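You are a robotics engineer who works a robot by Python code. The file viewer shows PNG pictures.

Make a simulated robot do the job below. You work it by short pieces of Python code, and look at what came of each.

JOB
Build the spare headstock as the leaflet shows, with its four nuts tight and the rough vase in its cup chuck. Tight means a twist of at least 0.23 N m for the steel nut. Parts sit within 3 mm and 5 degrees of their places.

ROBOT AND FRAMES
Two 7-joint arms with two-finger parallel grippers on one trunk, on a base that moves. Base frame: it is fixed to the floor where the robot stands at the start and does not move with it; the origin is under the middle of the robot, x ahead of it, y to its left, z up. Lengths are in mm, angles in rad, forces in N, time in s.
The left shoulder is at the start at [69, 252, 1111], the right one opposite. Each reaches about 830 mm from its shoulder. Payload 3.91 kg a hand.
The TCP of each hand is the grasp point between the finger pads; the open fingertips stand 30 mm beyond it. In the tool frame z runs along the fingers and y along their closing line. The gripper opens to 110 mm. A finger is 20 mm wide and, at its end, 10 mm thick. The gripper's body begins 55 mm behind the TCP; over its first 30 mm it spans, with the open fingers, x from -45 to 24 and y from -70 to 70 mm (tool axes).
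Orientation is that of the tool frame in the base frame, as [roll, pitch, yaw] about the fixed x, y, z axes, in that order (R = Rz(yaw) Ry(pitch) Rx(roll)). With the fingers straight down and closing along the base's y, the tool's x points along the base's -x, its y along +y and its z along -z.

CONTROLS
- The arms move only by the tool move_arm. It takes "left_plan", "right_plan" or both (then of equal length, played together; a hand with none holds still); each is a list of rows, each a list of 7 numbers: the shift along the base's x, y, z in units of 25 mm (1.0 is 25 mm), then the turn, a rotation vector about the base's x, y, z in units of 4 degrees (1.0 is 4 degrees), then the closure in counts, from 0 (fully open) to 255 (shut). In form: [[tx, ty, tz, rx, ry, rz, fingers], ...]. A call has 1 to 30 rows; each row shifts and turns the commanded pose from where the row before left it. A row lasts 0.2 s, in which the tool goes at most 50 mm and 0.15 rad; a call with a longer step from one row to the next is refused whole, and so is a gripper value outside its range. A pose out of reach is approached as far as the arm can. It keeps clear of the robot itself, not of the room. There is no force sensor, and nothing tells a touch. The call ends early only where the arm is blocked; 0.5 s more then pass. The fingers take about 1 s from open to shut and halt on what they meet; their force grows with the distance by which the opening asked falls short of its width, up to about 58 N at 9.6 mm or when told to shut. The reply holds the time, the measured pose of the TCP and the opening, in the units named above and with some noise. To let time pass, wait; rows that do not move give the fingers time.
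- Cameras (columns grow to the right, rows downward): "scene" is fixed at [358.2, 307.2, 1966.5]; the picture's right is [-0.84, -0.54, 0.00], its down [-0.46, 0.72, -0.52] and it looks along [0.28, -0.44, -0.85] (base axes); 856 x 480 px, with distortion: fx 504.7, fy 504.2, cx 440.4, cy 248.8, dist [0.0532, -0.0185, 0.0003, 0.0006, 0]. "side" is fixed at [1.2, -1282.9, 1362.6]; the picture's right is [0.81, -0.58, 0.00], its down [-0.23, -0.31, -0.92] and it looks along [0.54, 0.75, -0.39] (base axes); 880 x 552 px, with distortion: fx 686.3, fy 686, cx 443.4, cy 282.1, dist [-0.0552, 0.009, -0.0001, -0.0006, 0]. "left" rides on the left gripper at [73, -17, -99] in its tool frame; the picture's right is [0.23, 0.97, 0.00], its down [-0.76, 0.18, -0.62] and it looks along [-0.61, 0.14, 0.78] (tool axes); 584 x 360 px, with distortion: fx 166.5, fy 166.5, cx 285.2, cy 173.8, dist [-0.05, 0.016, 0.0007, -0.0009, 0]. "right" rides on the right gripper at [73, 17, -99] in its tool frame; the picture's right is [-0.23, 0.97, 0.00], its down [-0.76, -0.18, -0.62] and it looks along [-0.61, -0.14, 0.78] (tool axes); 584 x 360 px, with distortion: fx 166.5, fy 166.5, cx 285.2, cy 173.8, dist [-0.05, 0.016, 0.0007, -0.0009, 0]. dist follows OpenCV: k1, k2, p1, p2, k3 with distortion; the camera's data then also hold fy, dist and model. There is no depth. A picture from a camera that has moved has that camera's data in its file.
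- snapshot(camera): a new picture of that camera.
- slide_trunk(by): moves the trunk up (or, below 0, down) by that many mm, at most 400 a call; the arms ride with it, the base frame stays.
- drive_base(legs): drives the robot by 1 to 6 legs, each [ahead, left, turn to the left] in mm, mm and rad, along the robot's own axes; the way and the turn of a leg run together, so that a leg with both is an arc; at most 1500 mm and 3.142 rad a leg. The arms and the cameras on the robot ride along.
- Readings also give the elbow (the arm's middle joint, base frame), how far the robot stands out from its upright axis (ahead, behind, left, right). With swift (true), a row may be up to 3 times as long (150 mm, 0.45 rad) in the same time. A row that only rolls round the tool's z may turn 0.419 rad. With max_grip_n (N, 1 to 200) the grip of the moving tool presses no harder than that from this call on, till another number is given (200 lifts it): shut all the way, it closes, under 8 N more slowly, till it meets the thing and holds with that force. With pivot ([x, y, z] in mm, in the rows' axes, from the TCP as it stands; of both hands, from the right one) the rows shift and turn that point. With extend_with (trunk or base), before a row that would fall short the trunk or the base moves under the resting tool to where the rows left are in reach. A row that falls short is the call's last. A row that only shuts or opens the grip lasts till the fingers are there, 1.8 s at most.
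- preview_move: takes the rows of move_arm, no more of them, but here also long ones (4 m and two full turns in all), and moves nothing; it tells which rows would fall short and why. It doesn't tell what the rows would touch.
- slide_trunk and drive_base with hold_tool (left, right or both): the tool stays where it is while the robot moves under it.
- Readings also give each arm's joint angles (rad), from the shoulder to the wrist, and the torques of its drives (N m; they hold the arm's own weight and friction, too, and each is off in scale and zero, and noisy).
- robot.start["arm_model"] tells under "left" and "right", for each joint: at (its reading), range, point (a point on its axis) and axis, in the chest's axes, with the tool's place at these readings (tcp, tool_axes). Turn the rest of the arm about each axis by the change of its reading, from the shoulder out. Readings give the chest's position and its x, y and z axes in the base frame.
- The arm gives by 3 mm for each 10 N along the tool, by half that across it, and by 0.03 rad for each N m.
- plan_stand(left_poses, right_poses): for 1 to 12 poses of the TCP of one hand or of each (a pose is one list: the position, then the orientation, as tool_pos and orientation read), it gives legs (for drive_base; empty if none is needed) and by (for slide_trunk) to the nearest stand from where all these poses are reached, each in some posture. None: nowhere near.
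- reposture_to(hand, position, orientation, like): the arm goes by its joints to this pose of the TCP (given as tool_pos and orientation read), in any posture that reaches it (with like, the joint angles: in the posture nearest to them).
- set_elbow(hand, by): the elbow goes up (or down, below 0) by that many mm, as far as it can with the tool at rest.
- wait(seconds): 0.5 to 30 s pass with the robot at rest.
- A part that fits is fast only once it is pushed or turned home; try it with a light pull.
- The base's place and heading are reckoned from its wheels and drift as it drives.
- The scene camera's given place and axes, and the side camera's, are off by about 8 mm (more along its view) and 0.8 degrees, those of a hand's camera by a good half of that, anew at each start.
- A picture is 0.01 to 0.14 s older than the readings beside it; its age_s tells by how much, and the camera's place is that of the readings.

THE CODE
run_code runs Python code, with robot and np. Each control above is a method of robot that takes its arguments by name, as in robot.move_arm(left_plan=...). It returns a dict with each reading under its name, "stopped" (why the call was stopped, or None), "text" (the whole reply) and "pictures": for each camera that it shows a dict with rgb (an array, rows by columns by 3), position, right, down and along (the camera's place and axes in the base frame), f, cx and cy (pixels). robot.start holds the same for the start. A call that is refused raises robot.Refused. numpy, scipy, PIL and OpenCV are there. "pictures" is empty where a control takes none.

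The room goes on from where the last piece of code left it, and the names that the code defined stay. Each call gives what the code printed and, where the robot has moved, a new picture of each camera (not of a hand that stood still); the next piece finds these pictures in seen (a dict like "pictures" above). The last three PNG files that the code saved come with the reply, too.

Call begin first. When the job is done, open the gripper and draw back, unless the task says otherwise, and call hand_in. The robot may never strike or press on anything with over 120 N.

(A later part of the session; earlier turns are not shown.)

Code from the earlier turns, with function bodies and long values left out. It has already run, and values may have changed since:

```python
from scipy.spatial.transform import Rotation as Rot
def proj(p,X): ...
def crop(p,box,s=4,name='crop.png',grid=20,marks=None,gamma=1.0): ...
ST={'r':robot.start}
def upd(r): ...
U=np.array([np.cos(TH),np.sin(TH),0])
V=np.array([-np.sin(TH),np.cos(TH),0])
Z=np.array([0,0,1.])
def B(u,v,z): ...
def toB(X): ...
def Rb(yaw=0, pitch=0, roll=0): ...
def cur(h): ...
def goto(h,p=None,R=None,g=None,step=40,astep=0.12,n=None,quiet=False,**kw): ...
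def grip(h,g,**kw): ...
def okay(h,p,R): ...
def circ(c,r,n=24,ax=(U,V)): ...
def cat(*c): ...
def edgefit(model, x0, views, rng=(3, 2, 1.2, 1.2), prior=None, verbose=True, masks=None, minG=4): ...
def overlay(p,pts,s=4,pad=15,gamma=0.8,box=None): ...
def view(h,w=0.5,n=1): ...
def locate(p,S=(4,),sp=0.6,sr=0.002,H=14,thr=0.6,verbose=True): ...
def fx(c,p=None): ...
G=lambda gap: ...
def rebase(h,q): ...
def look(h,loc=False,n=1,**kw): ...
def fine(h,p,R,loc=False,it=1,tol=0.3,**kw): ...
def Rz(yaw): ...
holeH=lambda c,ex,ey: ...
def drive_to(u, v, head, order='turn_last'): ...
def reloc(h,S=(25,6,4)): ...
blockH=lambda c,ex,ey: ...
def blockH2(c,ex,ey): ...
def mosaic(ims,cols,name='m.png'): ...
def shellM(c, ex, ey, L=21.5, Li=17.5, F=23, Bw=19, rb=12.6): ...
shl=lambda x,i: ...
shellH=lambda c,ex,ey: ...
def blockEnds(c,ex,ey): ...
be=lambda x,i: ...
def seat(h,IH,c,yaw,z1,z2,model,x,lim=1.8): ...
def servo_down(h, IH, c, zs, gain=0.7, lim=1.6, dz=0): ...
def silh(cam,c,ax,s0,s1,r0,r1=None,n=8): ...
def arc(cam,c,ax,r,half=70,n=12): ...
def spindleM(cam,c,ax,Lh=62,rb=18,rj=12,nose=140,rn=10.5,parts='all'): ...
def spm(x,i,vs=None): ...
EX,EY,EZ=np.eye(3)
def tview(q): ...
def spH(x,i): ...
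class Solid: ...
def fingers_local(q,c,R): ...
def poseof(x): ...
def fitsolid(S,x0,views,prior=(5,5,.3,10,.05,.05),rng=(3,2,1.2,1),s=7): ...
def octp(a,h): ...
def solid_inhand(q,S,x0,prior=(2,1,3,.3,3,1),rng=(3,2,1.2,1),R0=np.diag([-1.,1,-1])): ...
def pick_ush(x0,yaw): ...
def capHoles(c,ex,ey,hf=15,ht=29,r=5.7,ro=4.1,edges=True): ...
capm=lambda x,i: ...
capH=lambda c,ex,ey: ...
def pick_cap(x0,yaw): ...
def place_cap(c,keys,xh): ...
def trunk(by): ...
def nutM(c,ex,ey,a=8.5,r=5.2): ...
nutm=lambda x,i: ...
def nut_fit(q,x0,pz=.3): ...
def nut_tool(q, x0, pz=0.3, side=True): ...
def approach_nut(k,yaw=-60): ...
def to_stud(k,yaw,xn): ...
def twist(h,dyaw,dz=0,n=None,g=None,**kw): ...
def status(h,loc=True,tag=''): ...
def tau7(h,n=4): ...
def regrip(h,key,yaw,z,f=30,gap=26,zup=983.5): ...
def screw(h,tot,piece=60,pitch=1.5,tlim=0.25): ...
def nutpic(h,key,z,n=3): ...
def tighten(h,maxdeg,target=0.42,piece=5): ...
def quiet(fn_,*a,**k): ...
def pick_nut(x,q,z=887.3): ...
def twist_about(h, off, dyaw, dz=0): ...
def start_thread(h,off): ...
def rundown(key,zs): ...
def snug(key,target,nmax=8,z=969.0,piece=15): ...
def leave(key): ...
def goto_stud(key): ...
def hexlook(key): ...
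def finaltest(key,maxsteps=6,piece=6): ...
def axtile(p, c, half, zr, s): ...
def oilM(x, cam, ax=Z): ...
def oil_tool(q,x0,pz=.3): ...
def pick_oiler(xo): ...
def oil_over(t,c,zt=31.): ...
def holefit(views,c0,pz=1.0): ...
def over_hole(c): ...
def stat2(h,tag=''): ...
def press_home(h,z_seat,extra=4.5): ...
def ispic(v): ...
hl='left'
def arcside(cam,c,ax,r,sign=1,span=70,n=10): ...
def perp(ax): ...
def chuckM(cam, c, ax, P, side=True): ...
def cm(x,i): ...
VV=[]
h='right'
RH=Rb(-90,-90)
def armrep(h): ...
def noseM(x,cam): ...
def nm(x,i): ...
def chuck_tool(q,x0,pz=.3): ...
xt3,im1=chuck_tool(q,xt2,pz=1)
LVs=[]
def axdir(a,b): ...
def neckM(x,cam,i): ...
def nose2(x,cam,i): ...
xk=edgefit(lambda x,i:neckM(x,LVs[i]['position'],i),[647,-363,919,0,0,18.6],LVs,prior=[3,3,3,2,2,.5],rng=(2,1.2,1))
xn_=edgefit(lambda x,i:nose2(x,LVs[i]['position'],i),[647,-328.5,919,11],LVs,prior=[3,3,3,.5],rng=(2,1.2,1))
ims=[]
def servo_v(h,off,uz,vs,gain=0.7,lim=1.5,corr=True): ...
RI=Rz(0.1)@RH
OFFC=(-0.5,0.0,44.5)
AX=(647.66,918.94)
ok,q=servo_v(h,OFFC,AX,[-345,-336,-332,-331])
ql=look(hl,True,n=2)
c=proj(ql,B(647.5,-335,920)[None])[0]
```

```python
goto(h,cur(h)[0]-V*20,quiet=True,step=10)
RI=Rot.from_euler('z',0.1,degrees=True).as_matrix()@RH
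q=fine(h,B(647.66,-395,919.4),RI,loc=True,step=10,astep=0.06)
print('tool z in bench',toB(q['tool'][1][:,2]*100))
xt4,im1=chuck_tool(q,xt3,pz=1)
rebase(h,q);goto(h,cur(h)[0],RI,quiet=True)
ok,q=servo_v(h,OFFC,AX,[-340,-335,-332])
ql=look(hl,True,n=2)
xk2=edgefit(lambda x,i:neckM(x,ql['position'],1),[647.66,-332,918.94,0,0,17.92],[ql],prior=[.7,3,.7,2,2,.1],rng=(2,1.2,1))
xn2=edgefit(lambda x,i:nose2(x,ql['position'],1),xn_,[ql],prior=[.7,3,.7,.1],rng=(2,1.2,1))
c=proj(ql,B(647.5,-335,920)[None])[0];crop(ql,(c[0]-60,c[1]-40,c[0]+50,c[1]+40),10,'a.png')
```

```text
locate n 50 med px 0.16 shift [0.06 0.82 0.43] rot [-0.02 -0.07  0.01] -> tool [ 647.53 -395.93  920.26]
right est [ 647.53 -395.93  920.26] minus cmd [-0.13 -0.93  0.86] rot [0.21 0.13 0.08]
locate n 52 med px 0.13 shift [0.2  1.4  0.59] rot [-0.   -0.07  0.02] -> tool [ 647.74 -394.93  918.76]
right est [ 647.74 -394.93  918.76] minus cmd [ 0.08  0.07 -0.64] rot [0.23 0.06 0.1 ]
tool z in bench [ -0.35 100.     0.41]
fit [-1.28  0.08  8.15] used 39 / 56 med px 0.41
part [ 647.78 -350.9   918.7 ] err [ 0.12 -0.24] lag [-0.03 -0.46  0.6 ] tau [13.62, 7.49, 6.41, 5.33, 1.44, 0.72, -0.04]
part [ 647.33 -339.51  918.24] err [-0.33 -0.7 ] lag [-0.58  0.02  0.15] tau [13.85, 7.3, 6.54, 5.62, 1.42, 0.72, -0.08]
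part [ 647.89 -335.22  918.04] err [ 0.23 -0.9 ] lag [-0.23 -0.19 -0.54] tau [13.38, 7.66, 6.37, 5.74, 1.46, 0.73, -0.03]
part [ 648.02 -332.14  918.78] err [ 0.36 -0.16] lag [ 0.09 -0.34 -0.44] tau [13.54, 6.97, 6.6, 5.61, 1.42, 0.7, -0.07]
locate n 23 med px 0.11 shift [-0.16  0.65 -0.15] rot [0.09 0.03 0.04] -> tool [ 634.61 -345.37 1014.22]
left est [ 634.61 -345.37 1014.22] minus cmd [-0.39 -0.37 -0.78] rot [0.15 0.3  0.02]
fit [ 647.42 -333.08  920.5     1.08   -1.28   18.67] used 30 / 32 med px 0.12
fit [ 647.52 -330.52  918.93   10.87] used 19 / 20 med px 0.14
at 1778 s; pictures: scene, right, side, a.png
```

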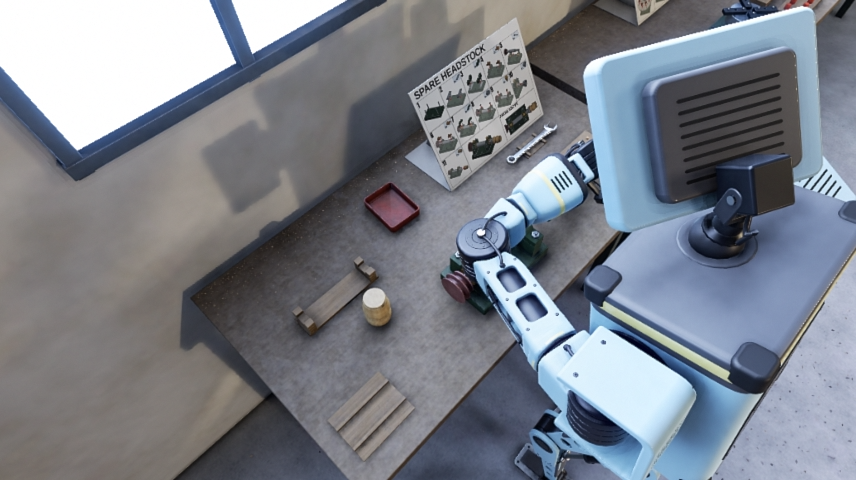

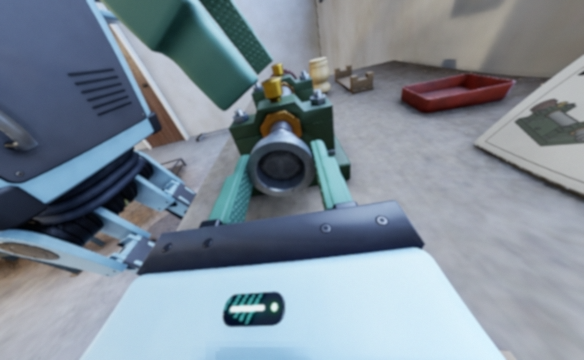

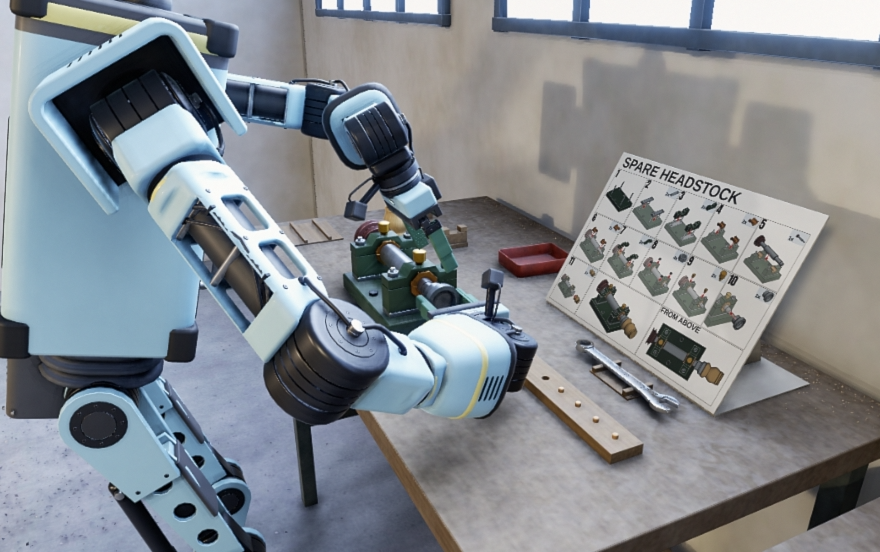

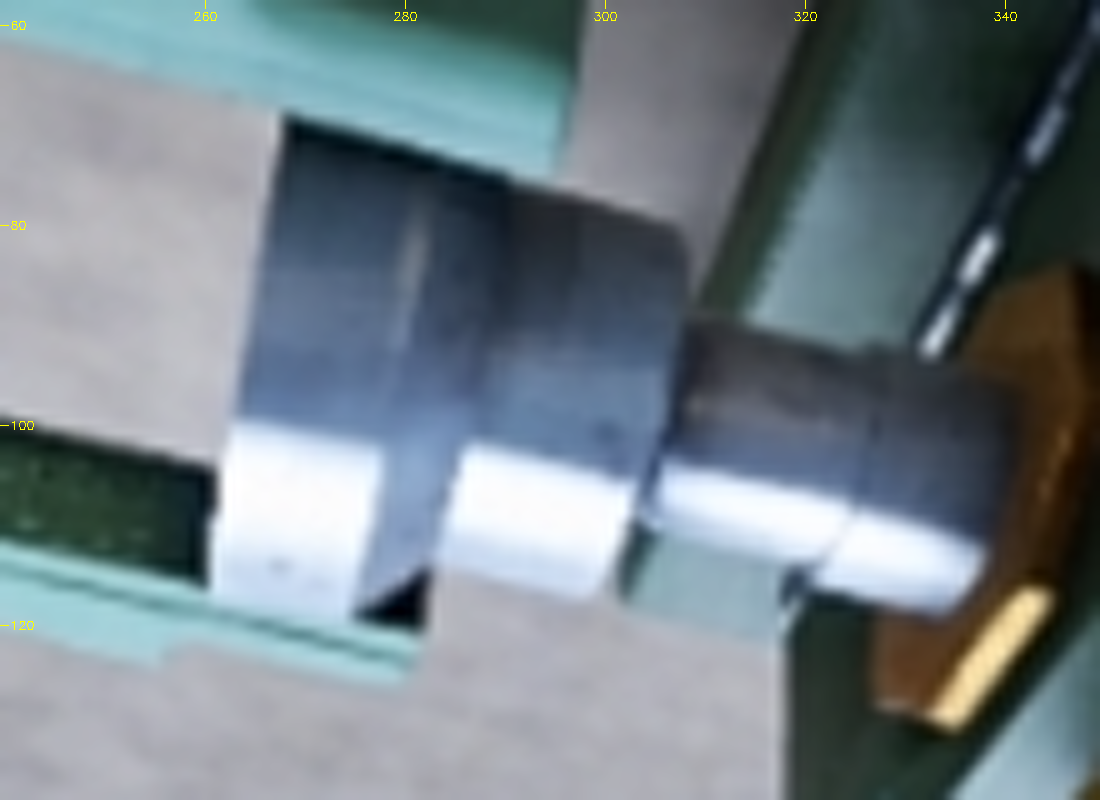

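```python
ok,q=servo_v(h,OFFC,AX,[-329.5,-327.5,-325,-322,-319,-316,-313,-311,-309,-307],gain=0.4,lim=1.5)
ql=look(hl,True,n=2)
c=proj(ql,B(647.5,-325,920)[None])[0];crop(ql,(c[0]-55,c[1]-40,c[0]+50,c[1]+40),10,'a.png')
```

```text
part [ 647.97 -332.03  918.76] err [ 0.31 -0.18] lag [-0.03 -0.22 -0.45] tau [13.28, 6.96, 6.47, 5.49, 1.48, 0.69, -0.07]
part [ 647.71 -329.18  918.92] err [ 0.05 -0.02] lag [-0.14  0.09 -0.39] tau [13.89, 6.68, 6.85, 5.66, 1.44, 0.67, -0.02]
part [ 647.67 -328.05  919.4 ] err [0.01 0.46] lag [-0.15 -0.46  0.09] tau [13.5, 7.22, 6.86, 5.74, 1.41, 0.63, -0.07]
part [ 646.71 -324.62  919.27] err [-0.95  0.33] lag [-0.97 -0.08  0.2 ] tau [14.64, 6.79, 7.43, 5.44, 1.64, 0.24, -0.03]
part [ 647.09 -322.65  918.42] err [-0.57 -0.52] lag [-0.93 -0.74 -0.6 ] tau [14.24, 6.2, 6.98, 4.9, 1.48, 0.02, -0.07]
part [ 647.16 -317.68  919.27] err [-0.5   0.33] lag [-1.15  0.59  0.18] tau [14.22, 6.25, 7.4, 5.12, 1.68, 0.07, -0.08]
part [ 647.14 -316.73  918.75] err [-0.52 -0.19] lag [-1.29 -0.14 -0.27] tau [14.5, 6.03, 7.37, 5.42, 1.62, 0.05, -0.08]
part [ 647.23 -312.86  919.24] err [-0.43  0.3 ] lag [-1.42 -0.    0.14] tau [14.7, 5.9, 7.7, 5.41, 1.73, -0.12, -0.04]
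part [ 647.9  -310.9   919.02] err [0.24 0.08] lag [-0.84  0.09 -0.01] tau [15.23, 5.67, 7.89, 5.34, 1.75, -0.17, -0.06]
part [ 647.36 -309.34  918.9 ] err [-0.3  -0.04] lag [-1.47 -0.25 -0.18] tau [14.54, 5.53, 7.35, 5.15, 1.63, -0.05, -0.07]
part [ 647.1  -309.39  919.25] err [-0.56  0.31] lag [-1.75 -2.64  0.07] tau [15.64, 4.08, 7.41, 6.3, 1.78, -0.46, -0.03]
locate n 23 med px 0.10 shift [-0.27  0.4   0.19] rot [ 0.07 -0.02  0.05] -> tool [ 634.5  -345.54 1013.72]
left est [ 634.5  -345.54 1013.72] minus cmd [-0.5  -0.54 -1.28] rot [ 0.12  0.23 -0.03]
at 1794 s; pictures: scene, right, side, a.png
```

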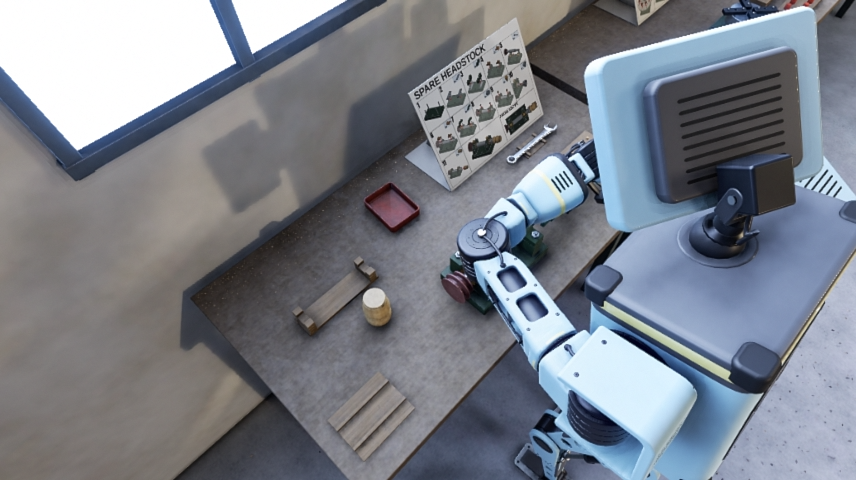

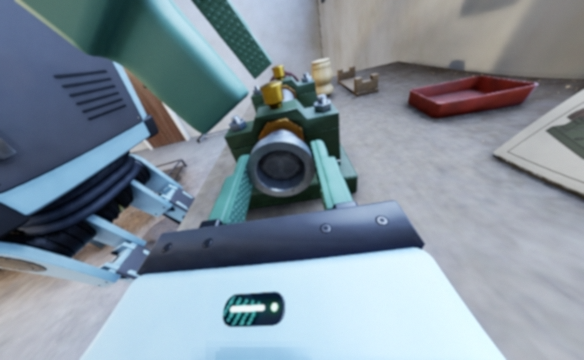

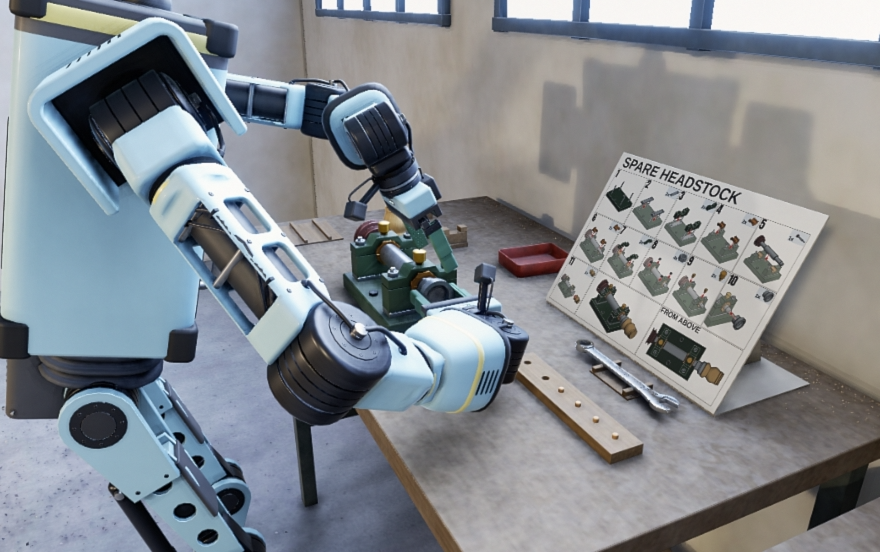

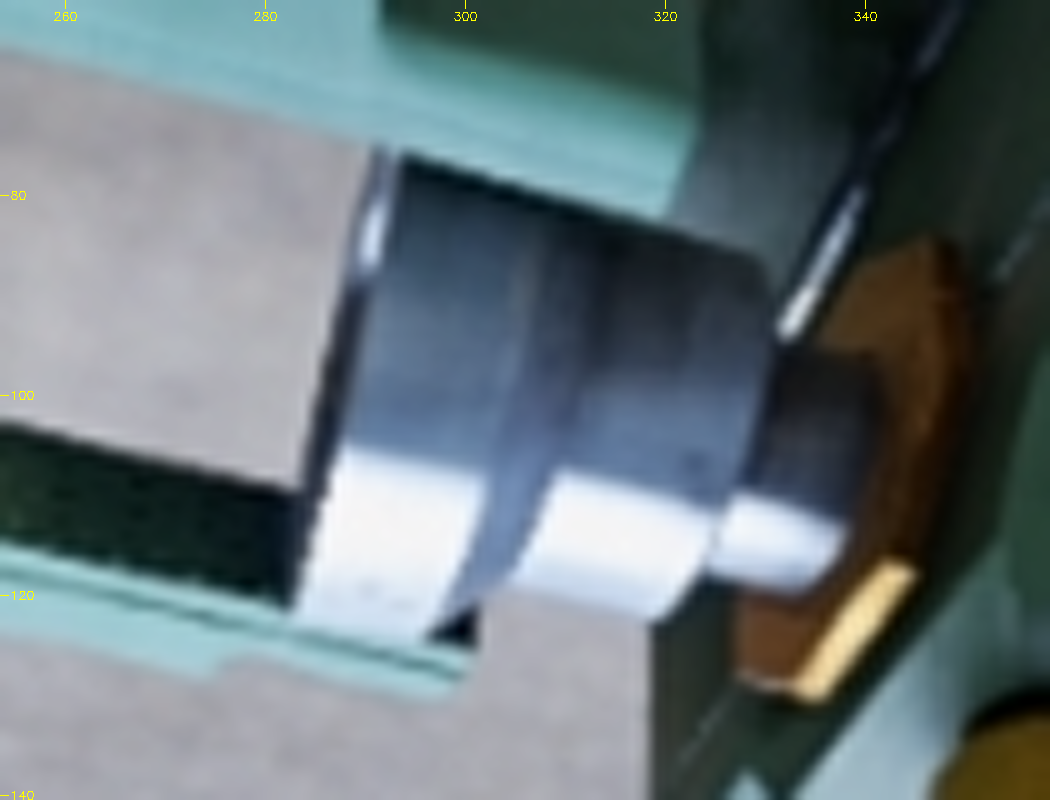

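```python
def stat3(h,off,tag=''):
    q=locate(view(h,n=2),verbose=False);t,R=q['tool'];c=toB(t+R@np.array(off));print(tag,'part',c,'lag',toB(t-cur(h)[0]),'tau',ST['r'][h+'_joint torques']);return q
goto(h,cur(h)[0]-U*1.4,quiet=True);q=stat3(h,OFFC,'side relieved')
p0=cur(h)[0].copy()-V*2.5
for d in (5,8,0,-1.2,-2.2,4,0.3):
    goto(h,p0+V*d,quiet=True);q=stat3(h,OFFC,'%.1f'%d)
xt5,im1=chuck_tool(q,xt4,pz=1)
ql=look(hl,True,n=2)
c=proj(ql,B(647.5,-325,920)[None])[0];crop(ql,(c[0]-55,c[1]-40,c[0]+50,c[1]+40),10,'a.png')
```

```text
side relieved part [ 647.13 -309.23  919.28] lag [-0.35 -2.49  0.09] tau [14.73, 3.89, 6.8, 6.97, 1.75, 0.15, -0.08]
5.0 part [ 647.07 -309.28  919.35] lag [-0.41 -5.03  0.17] tau [14.61, 2.09, 6.54, 8.01, 1.66, -0.13, -0.09]
8.0 part [ 647.05 -309.22  919.17] lag [-0.43 -7.97 -0.01] tau [14.99, 0.03, 5.55, 9.17, 1.55, -0.35, -0.1]
0.0 part [ 646.84 -309.2   919.13] lag [-0.69  0.05 -0.06] tau [14.88, 6.16, 7.82, 6.32, 1.67, 0.51, -0.06]
-1.2 part [ 647.01 -309.23  919.22] lag [-0.48  1.21  0.06] tau [15.84, 7.17, 7.72, 5.56, 1.82, 0.45, -0.04]
-2.2 part [ 646.71 -309.36  918.86] lag [-0.83  2.08 -0.33] tau [14.73, 7.66, 8.01, 5.1, 1.57, 0.37, -0.05]
4.0 part [ 646.79 -309.32  918.98] lag [-0.71 -4.07 -0.19] tau [14.16, 3.08, 6.14, 7.06, 1.41, -0.16, -0.07]
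0.3 part [ 647.06 -309.09  919.05] lag [-0.43 -0.15 -0.07] tau [15.17, 5.4, 7.7, 6.08, 1.78, 0.14, -0.04]
fit [-0.9   0.    6.95] used 41 / 56 med px 0.46
locate n 23 med px 0.13 shift [-0.25  0.53  0.26] rot [ 0.08 -0.03  0.08] -> tool [ 635.16 -345.22 1013.46]
left est [ 635.16 -345.22 1013.46] minus cmd [ 0.16 -0.22 -1.54] rot [ 0.12  0.26 -0.04]
at 1811 s; pictures: scene, right, side, a.png
```

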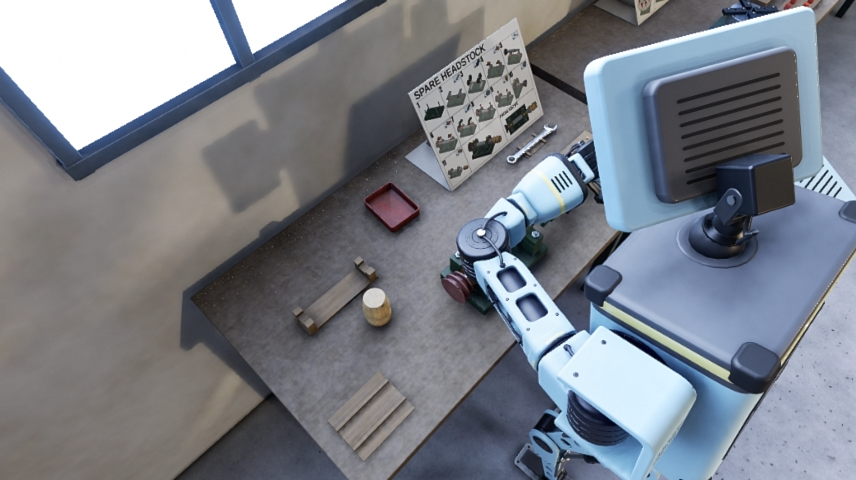

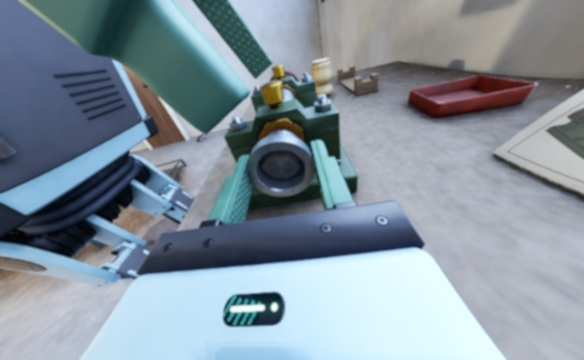

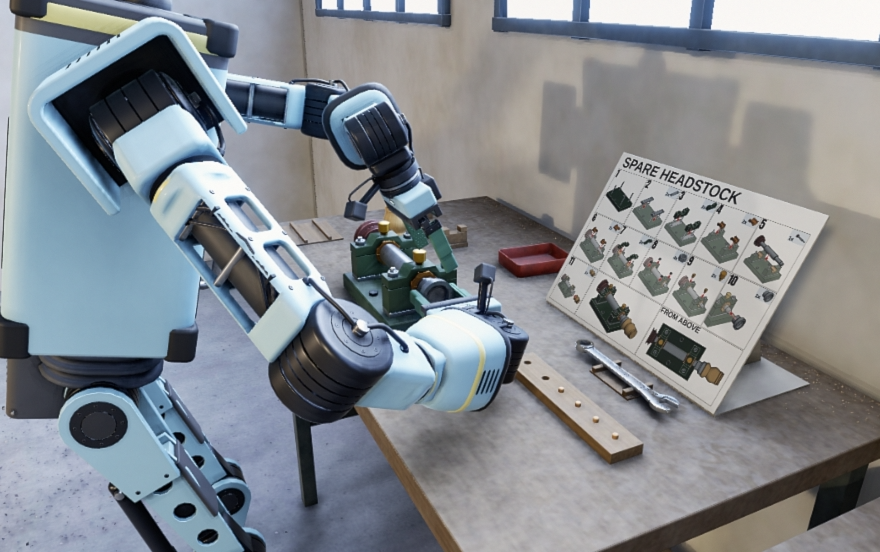

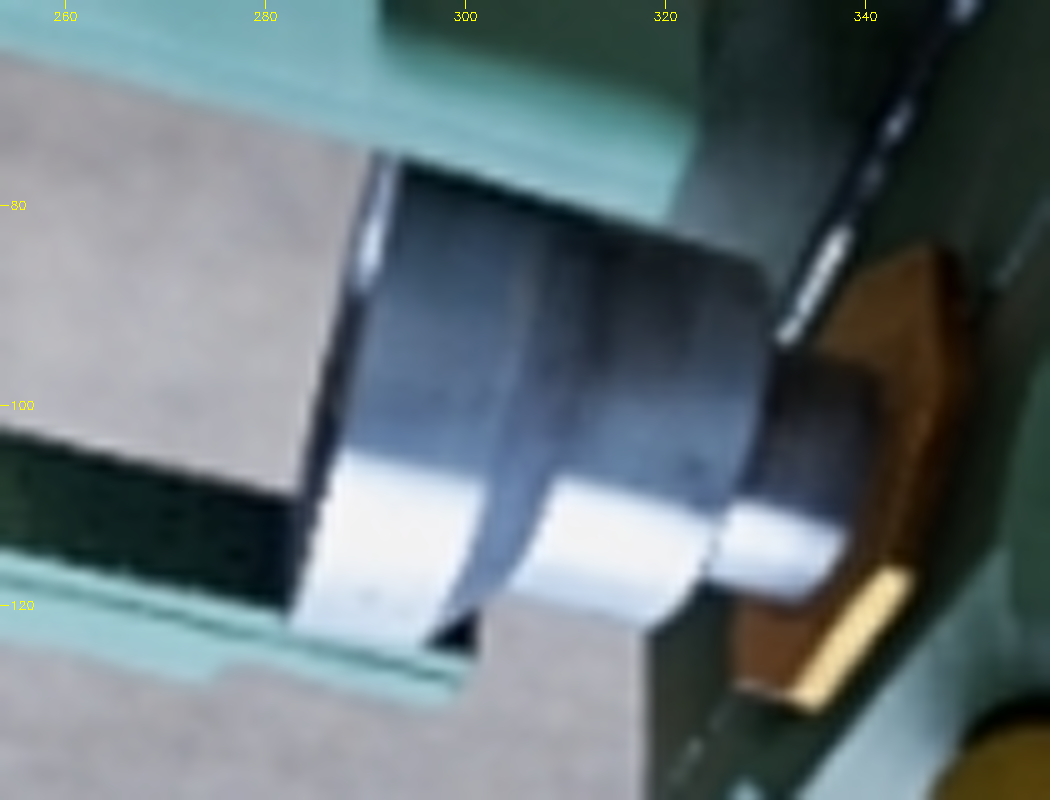

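```python
for d in (11,0.3):
    goto(h,p0+V*d,quiet=True,step=4);q=stat3(h,OFFC,'%.1f'%d)
grip(h,G(78))
goto(h,cur(h)[0]-V*50,step=10,quiet=True)
q=look(h,True,n=3);ql=look(hl,True,n=3)
def cupM(x,cam,i):
    c=B(*x[:3]);ax=axdir(x[3],x[4])
    if i==0: return cat(circ(c,28,32,perp(ax)),circ(c,20.2,24,perp(ax)))
    return cat(arcside(cam,c,ax,28,span=80,n=12),silh(cam,c,ax,1,11,28,n=4),silh(cam,c,ax,25,37,18.3,n=4))
VW=[q,ql]
xcup=edgefit(lambda x,i:cupM(x,VW[i]['position'],i),[647.3,-348.5,919,0,0],VW,prior=[3,3,3,2,2],rng=(2,1.2,1))
mosaic([overlay(v,cupM(xcup,v['position'],i)[0],14,9) for i,v in enumerate(VW)],2,'a.png')
```

```text
11.0 part [ 647.01 -309.08  919.15] lag [ -0.5  -10.83   0.02] tau [15.02, -1.8, 5.37, 9.66, 1.56, -0.51, -0.05]
0.3 part [ 647.02 -309.11  919.13] lag [-0.47 -0.16  0.04] tau [15.56, 5.55, 7.46, 5.99, 1.85, 0.3, -0.06]
right gap 77.3
locate n 57 med px 0.13 shift [0.2  1.04 0.68] rot [-0.   -0.08 -0.09] -> tool [ 646.62 -403.73  919.98]
right est [ 646.62 -403.73  919.98] minus cmd [-0.98 -0.28  0.29] rot [-0.11 -0.12 -0.46]
locate n 41 med px 0.13 shift [ 0.09  1.31 -0.08] rot [ 0.16 -0.03  0.03] -> tool [ 635.18 -344.93 1013.46]
left est [ 635.18 -344.93 1013.46] minus cmd [ 0.18  0.07 -1.54] rot [ 0.17  0.26 -0.1 ]
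fit [ 646.89 -348.37  919.69   -1.13    1.32] used 76 / 84 med px 0.31
at 1821 s; pictures: scene, right, side, a.png
```

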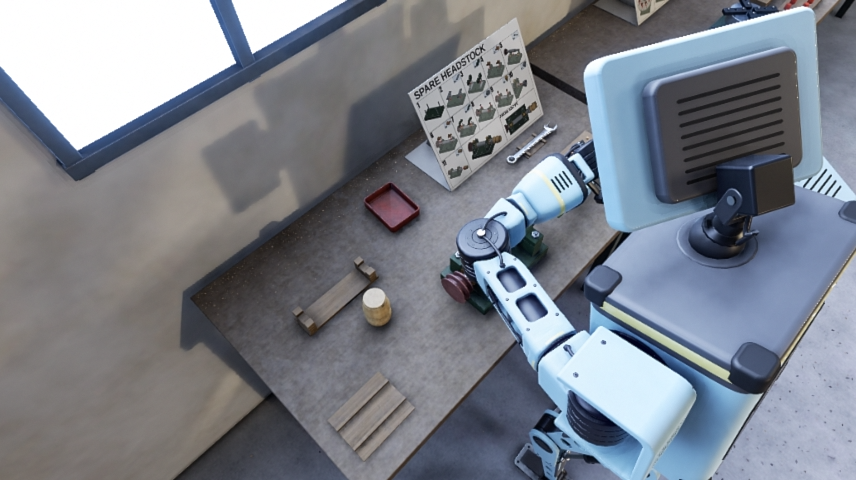

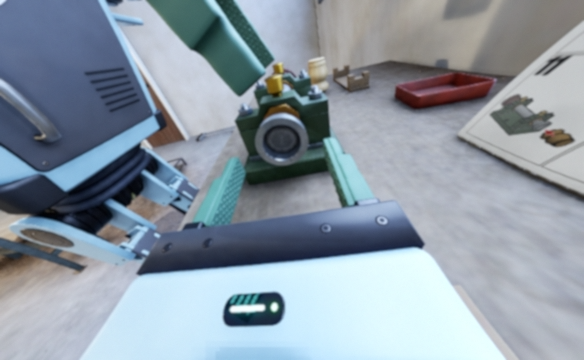

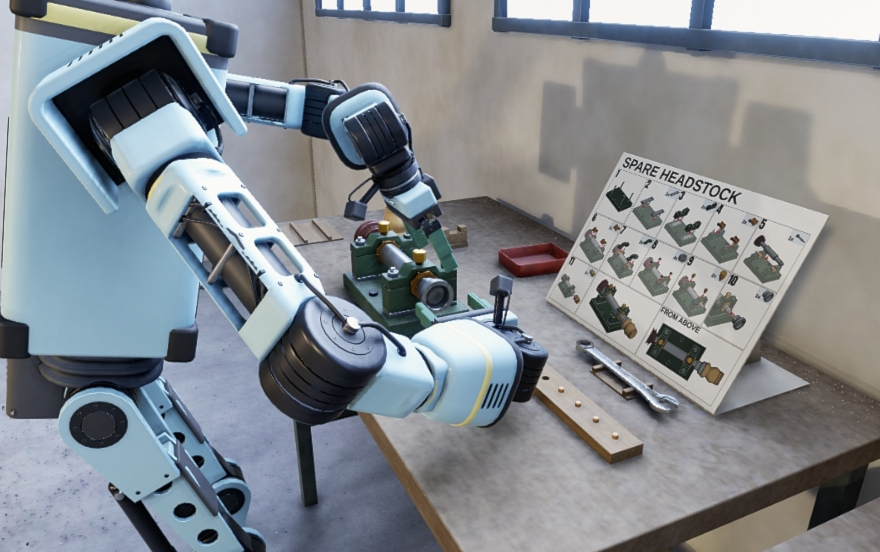

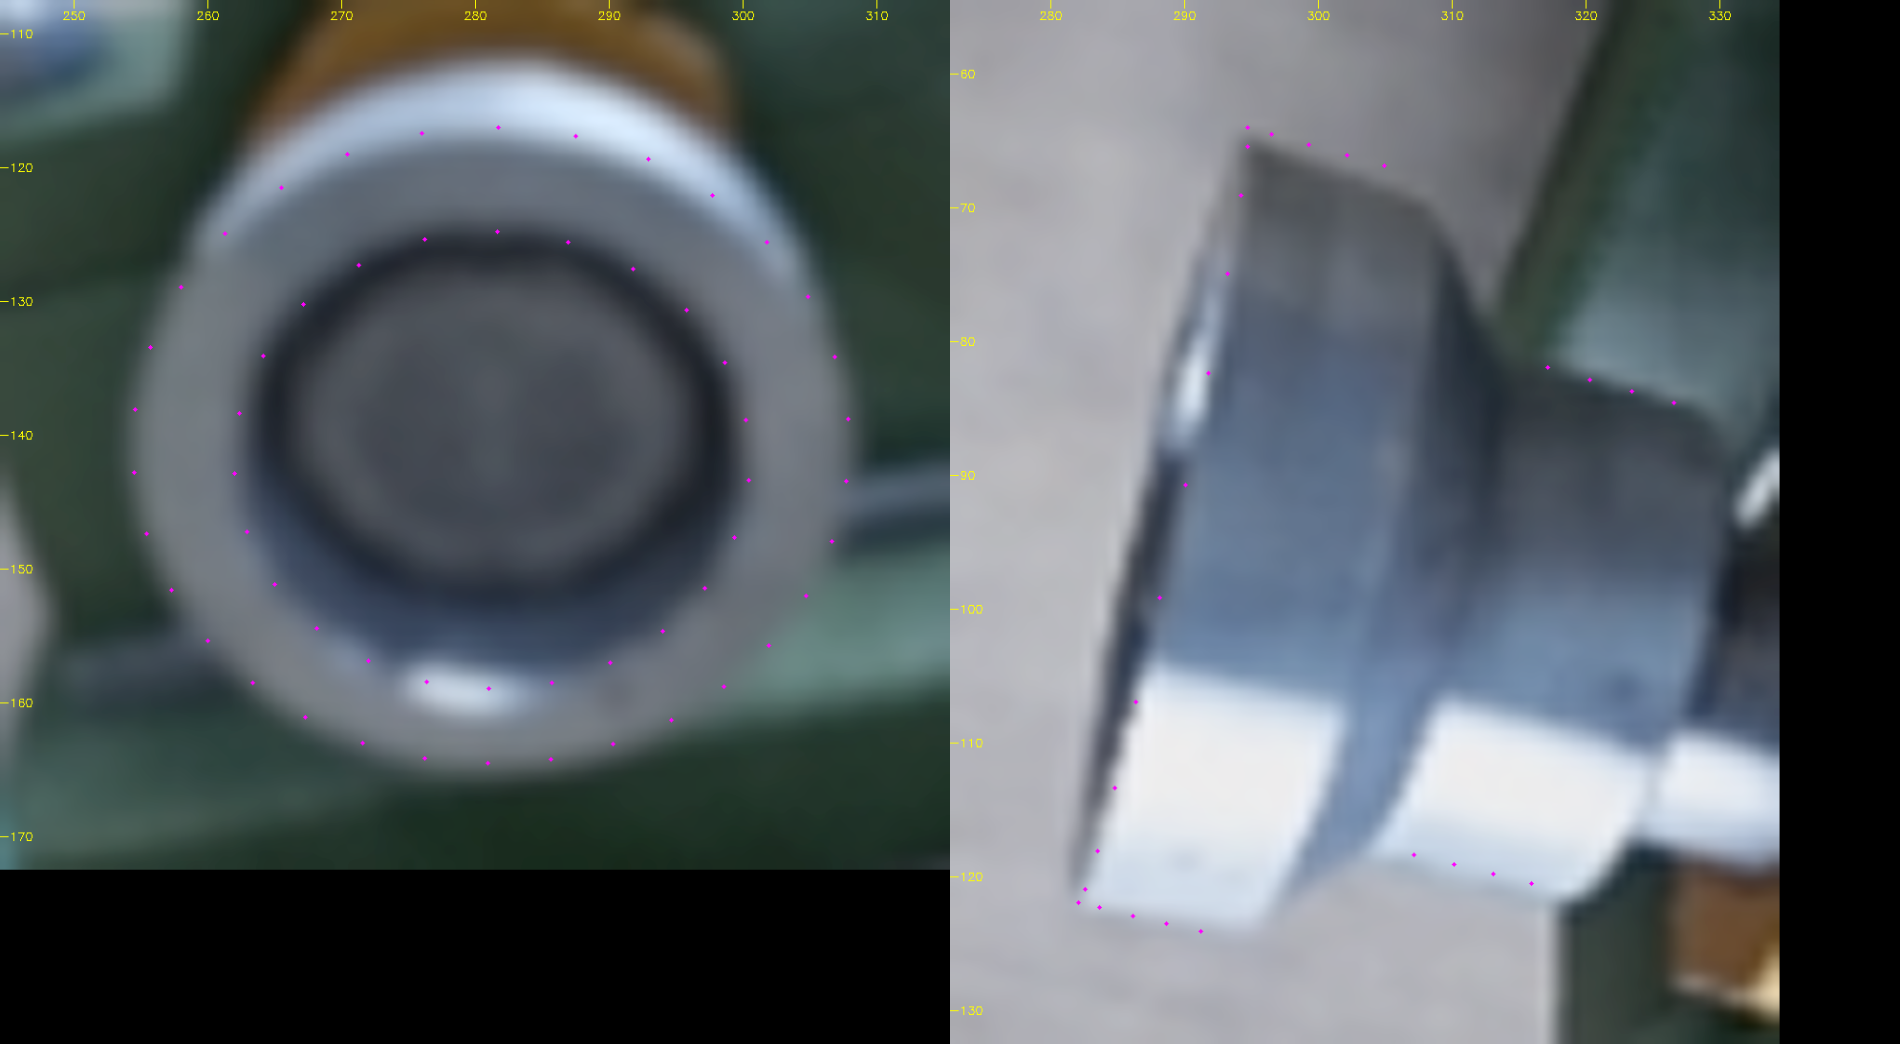

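```python
goto(hl,B(640,-320,1060),Rb(0,15),step=15,quiet=True)
goto(hl,B(680,-50,1080),Rb(0),step=35,quiet=True)
goto(h,B(648,-450,930),RH,step=20,quiet=True);goto(h,B(648,-470,1040),RH,step=25,quiet=True)
goto(hl,B(756,112.3,1040),Rb(0),step=30,quiet=True,g=G(92))
q=fine(hl,B(756,112.3,990),Rb(0),step=20)
def vtop(x,i): return circ(B(*x[:3]),x[3],32)
VW=VV[:2]+[q]
xv=edgefit(vtop,[756,112.3,942.5,25],VW,prior=[3,3,2,1],rng=(2,1.2,1))
xv2=edgefit(vtop,xv,[q],prior=[3,3,.2,.1],rng=(2,1.2,1))
q=fine(hl,B(xv2[0],xv2[1],905),Rb(0),step=12)
mosaic([overlay(v,vtop(xv,0)[0],14,8) for v in VW],3,'a.png')
```

```text
left est [756.15 111.53 988.66] minus cmd [ 0.15 -0.77 -1.34] rot [0.19 0.1  0.23]
left est [755.98 113.14 988.71] minus cmd [-0.02  0.84 -1.29] rot [ 0.11  0.08 -0.33]
fit [756.04 112.17 942.83  25.09] used 87 / 96 med px 0.22
fit [757.   112.63 942.77  24.98] used 32 / 32 med px 0.13
left est [756.61 113.07 904.52] minus cmd [-0.39  0.44 -0.48] rot [ 0.12  0.07 -0.31]
left est [756.07 113.71 905.19] minus cmd [-0.93  1.08  0.19] rot [-0.13 -0.33  0.16]
at 1834 s; pictures: scene, right, left, side, a.png
```

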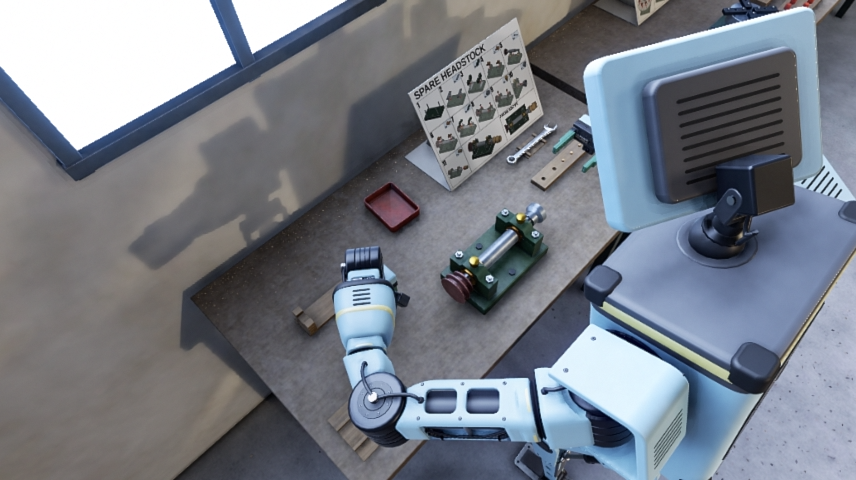

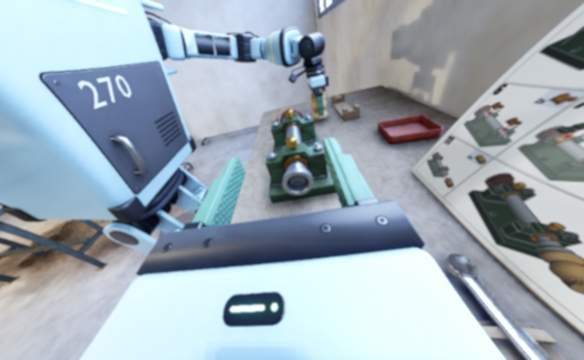

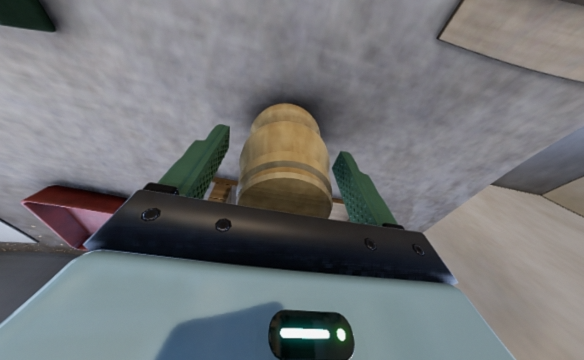

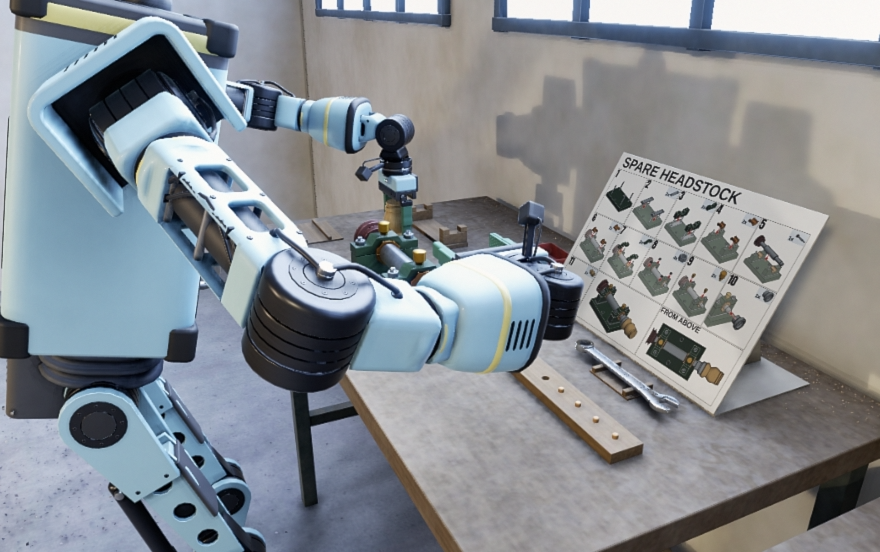

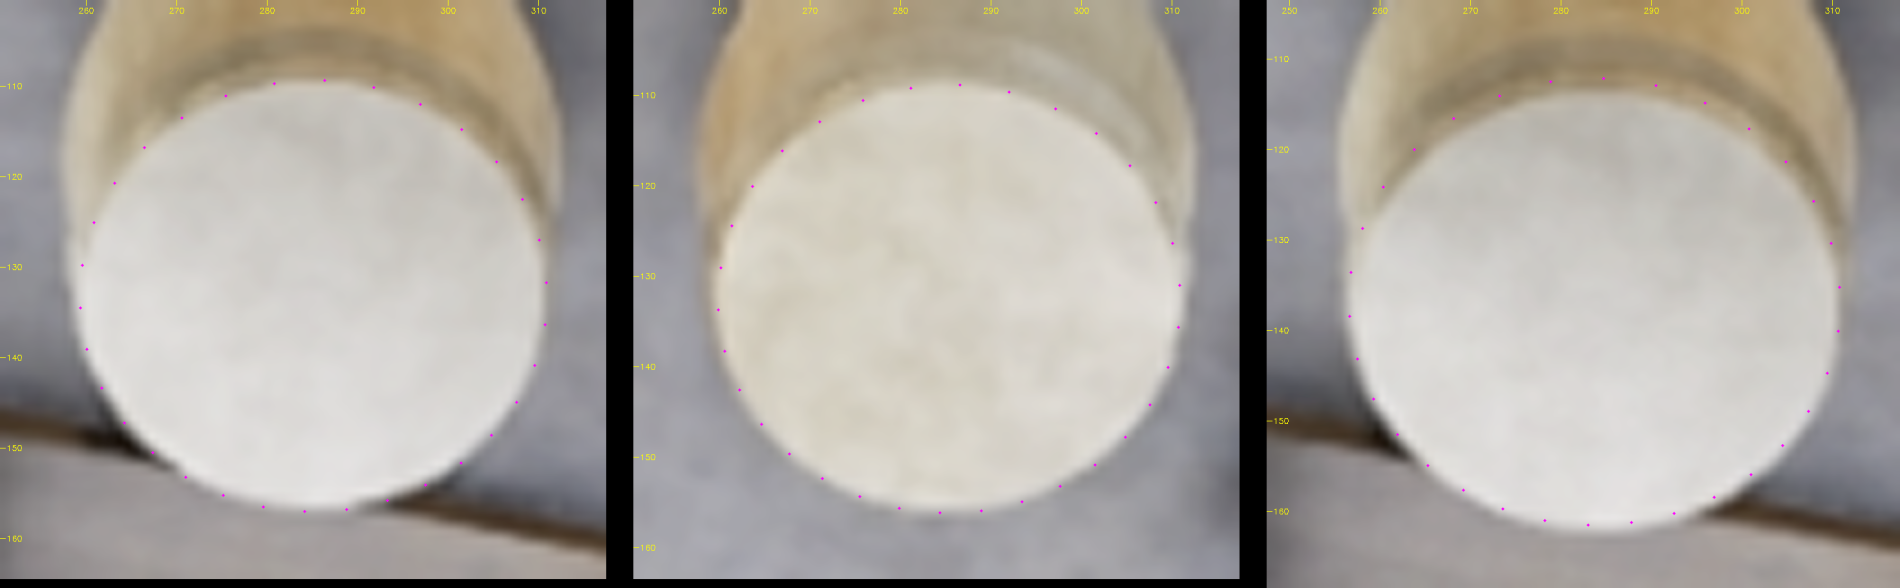

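```python
goto(hl,cur(hl)[0]-V*0.9,quiet=True)
grip(hl,255,max_grip_n=20);grip(hl,255,max_grip_n=50)
qg=look(hl,n=2)
goto(hl,cur(hl)[0]+Z*10,step=4,quiet=True);goto(hl,cur(hl)[0]+Z*65,step=12,quiet=True)
q1_=look(hl,n=2)
goto(hl,B(795,-170,980),Rb(0),step=16,quiet=True)
goto(hl,B(795,-170,920),Rb(0),step=12,quiet=True)
q2_=look(hl,True,n=2)
S=fx('side');c=q2_['tool'][0]
mosaic([crop(v,(225,90,345,230),4,None) for v in (qg,q1_,q2_)]+[axtile(S,c,50,(830,970),4)],4,'a.png')
```

```text
left gap 62.9
left gap 62.4
left est [756.39 112.19 905.43] minus cmd [-0.62  0.46  0.43] rot [-0.19 -0.32  0.14]
left est [756.36 111.83 979.12] minus cmd [-0.64  0.1  -0.88] rot [-0.17 -0.15  0.16]
STOPPED: stopped in row 5 (left hand): the arm was blocked; the commanded pose is now the measured one
NOTE ['stopped in row 5 (left hand): the arm was blocked; the commanded pose is now the measured one']
locate n 111 med px 0.13 shift [1.03 0.04 0.15] rot [-0.12 -0.08  0.02] -> tool [ 796.87 -170.24  958.53]
left est [ 796.87 -170.24  958.53] minus cmd [ 2.4  -0.6   0.83] rot [-0.15 -0.05  0.04]
at 1848 s; pictures: scene, right, left, side, a.png
```

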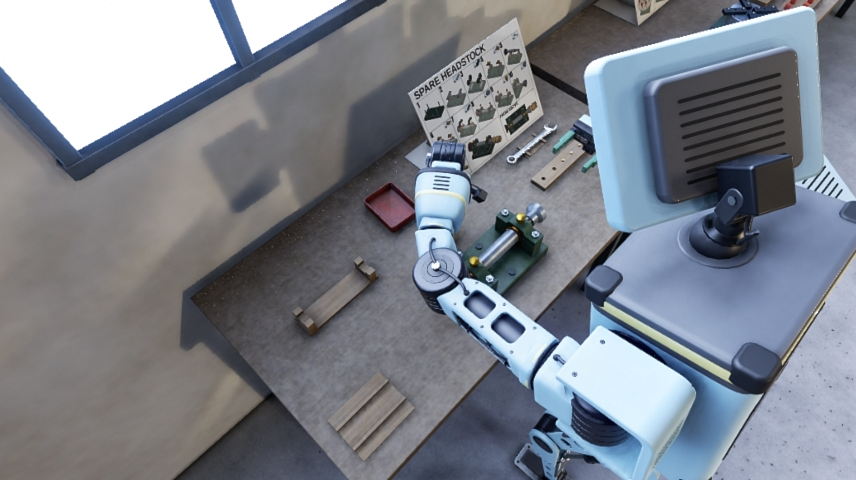

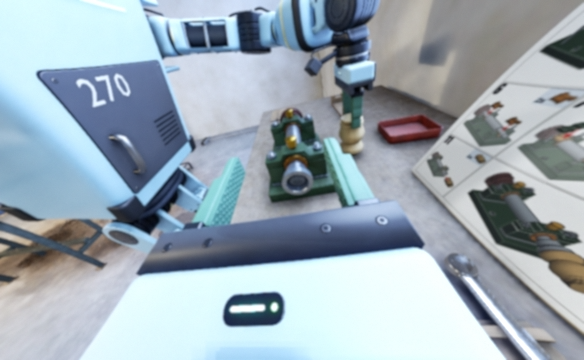

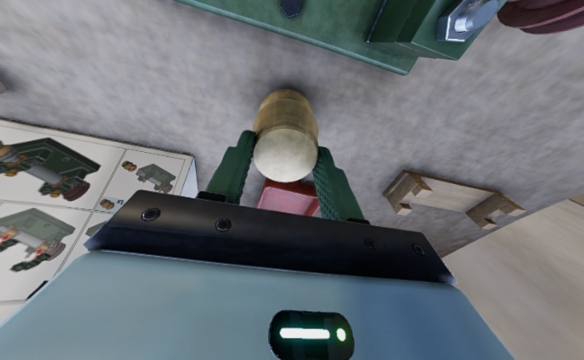

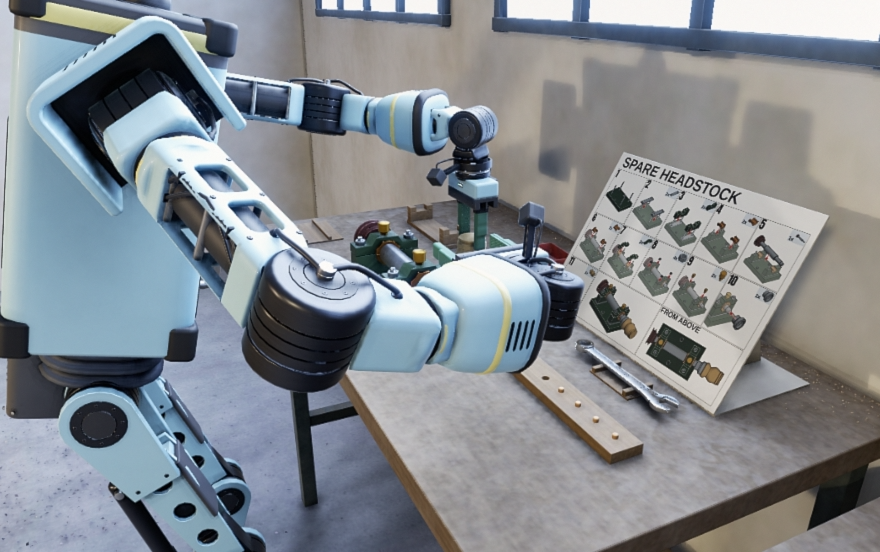

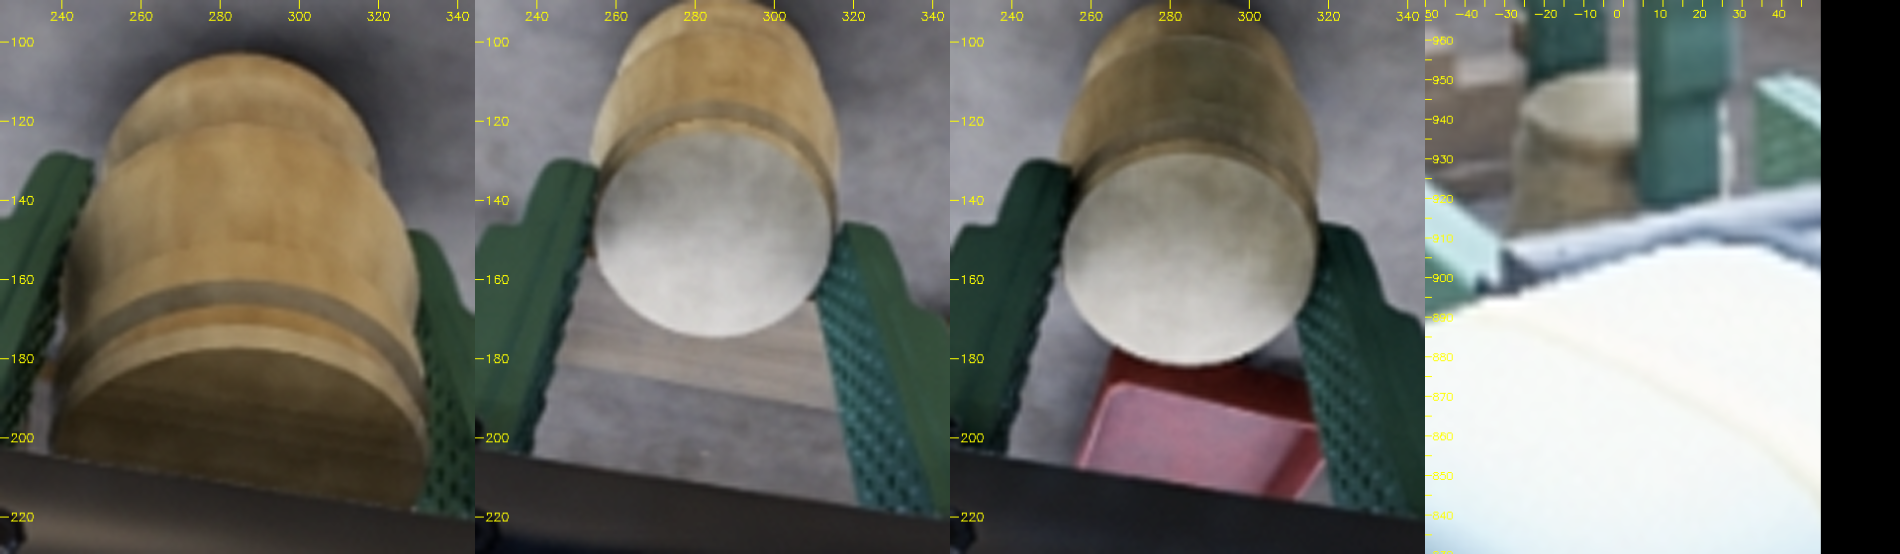

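```python
r=upd(robot.wait(seconds=0.5));print(r['text'][:1500])
print('gaps',qg['gap'],q1_['gap'],q2_['gap'])
for v in (q1_,q2_):
    t=tview(v)
    x=edgefit(lambda x,i:circ(np.array(x[:3]),25,32,(EX,EY)),[0,0,22 if v is q1_ else 16],[t],prior=[3,3,8],rng=(4,2,1.2,1));print(x,'top z',v['tool'][0][2]-x[2])
mosaic([crop(seen['right'],(310,50,400,170),7,None),crop(seen['left'],(200,70,370,240),5,None)],2,'a.png')
```

```text
time: 1848.3
left_tool_pos: [750.4, -315.3, 957.7]
left_orientation: [3.134, 0.008, 2.971]
left_finger_gap: 50.7
left_joint angles: [1.59, 0.063, -1.435, 1.002, 1.306, -1.552, 0.944]
left_joint torques: [21.16, -0.87, 6.58, 1.87, 0.04, 0.38, 0.0]
left_elbow: [590.8, -53.7, 1162.2]
right_tool_pos: [550.6, -585.5, 1037.7]
right_orientation: [2.51, -1.567, 2.014]
right_finger_gap: 77.3
right_joint angles: [0.766, 1.15, -0.785, 1.609, -0.312, 1.239, -1.778]
right_joint torques: [11.48, 9.46, 6.73, 3.48, 0.87, 0.33, -0.06]
right_elbow: [215.5, -788.0, 1108.6]
trunk travel left (down, up): [-486.0, 28.0]
robot x, y, heading: [194.9, -226.8, -0.189]
stands out: [613.0, 280.0, 316.0, 619.0]
chest position: [203.4, -228.1, 1237.9]
chest axes: [[0.9533, -0.1804, -0.2421], [0.1859, 0.9826, -0.0001], [0.2379, -0.0449, 0.9703]]
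gaps 62.4 50.7 50.7
fit [ 0.41 -0.01 24.46] used 25 / 32 med px 0.14
[ 0.41 -0.01 24.46] top z 954.659055933269
fit [-0.86  0.06 15.78] used 32 / 32 med px 0.10
[-0.86  0.06 15.78] top z 942.7505746561388
at 1848 s; pictures: scene, right, side, a.png
```

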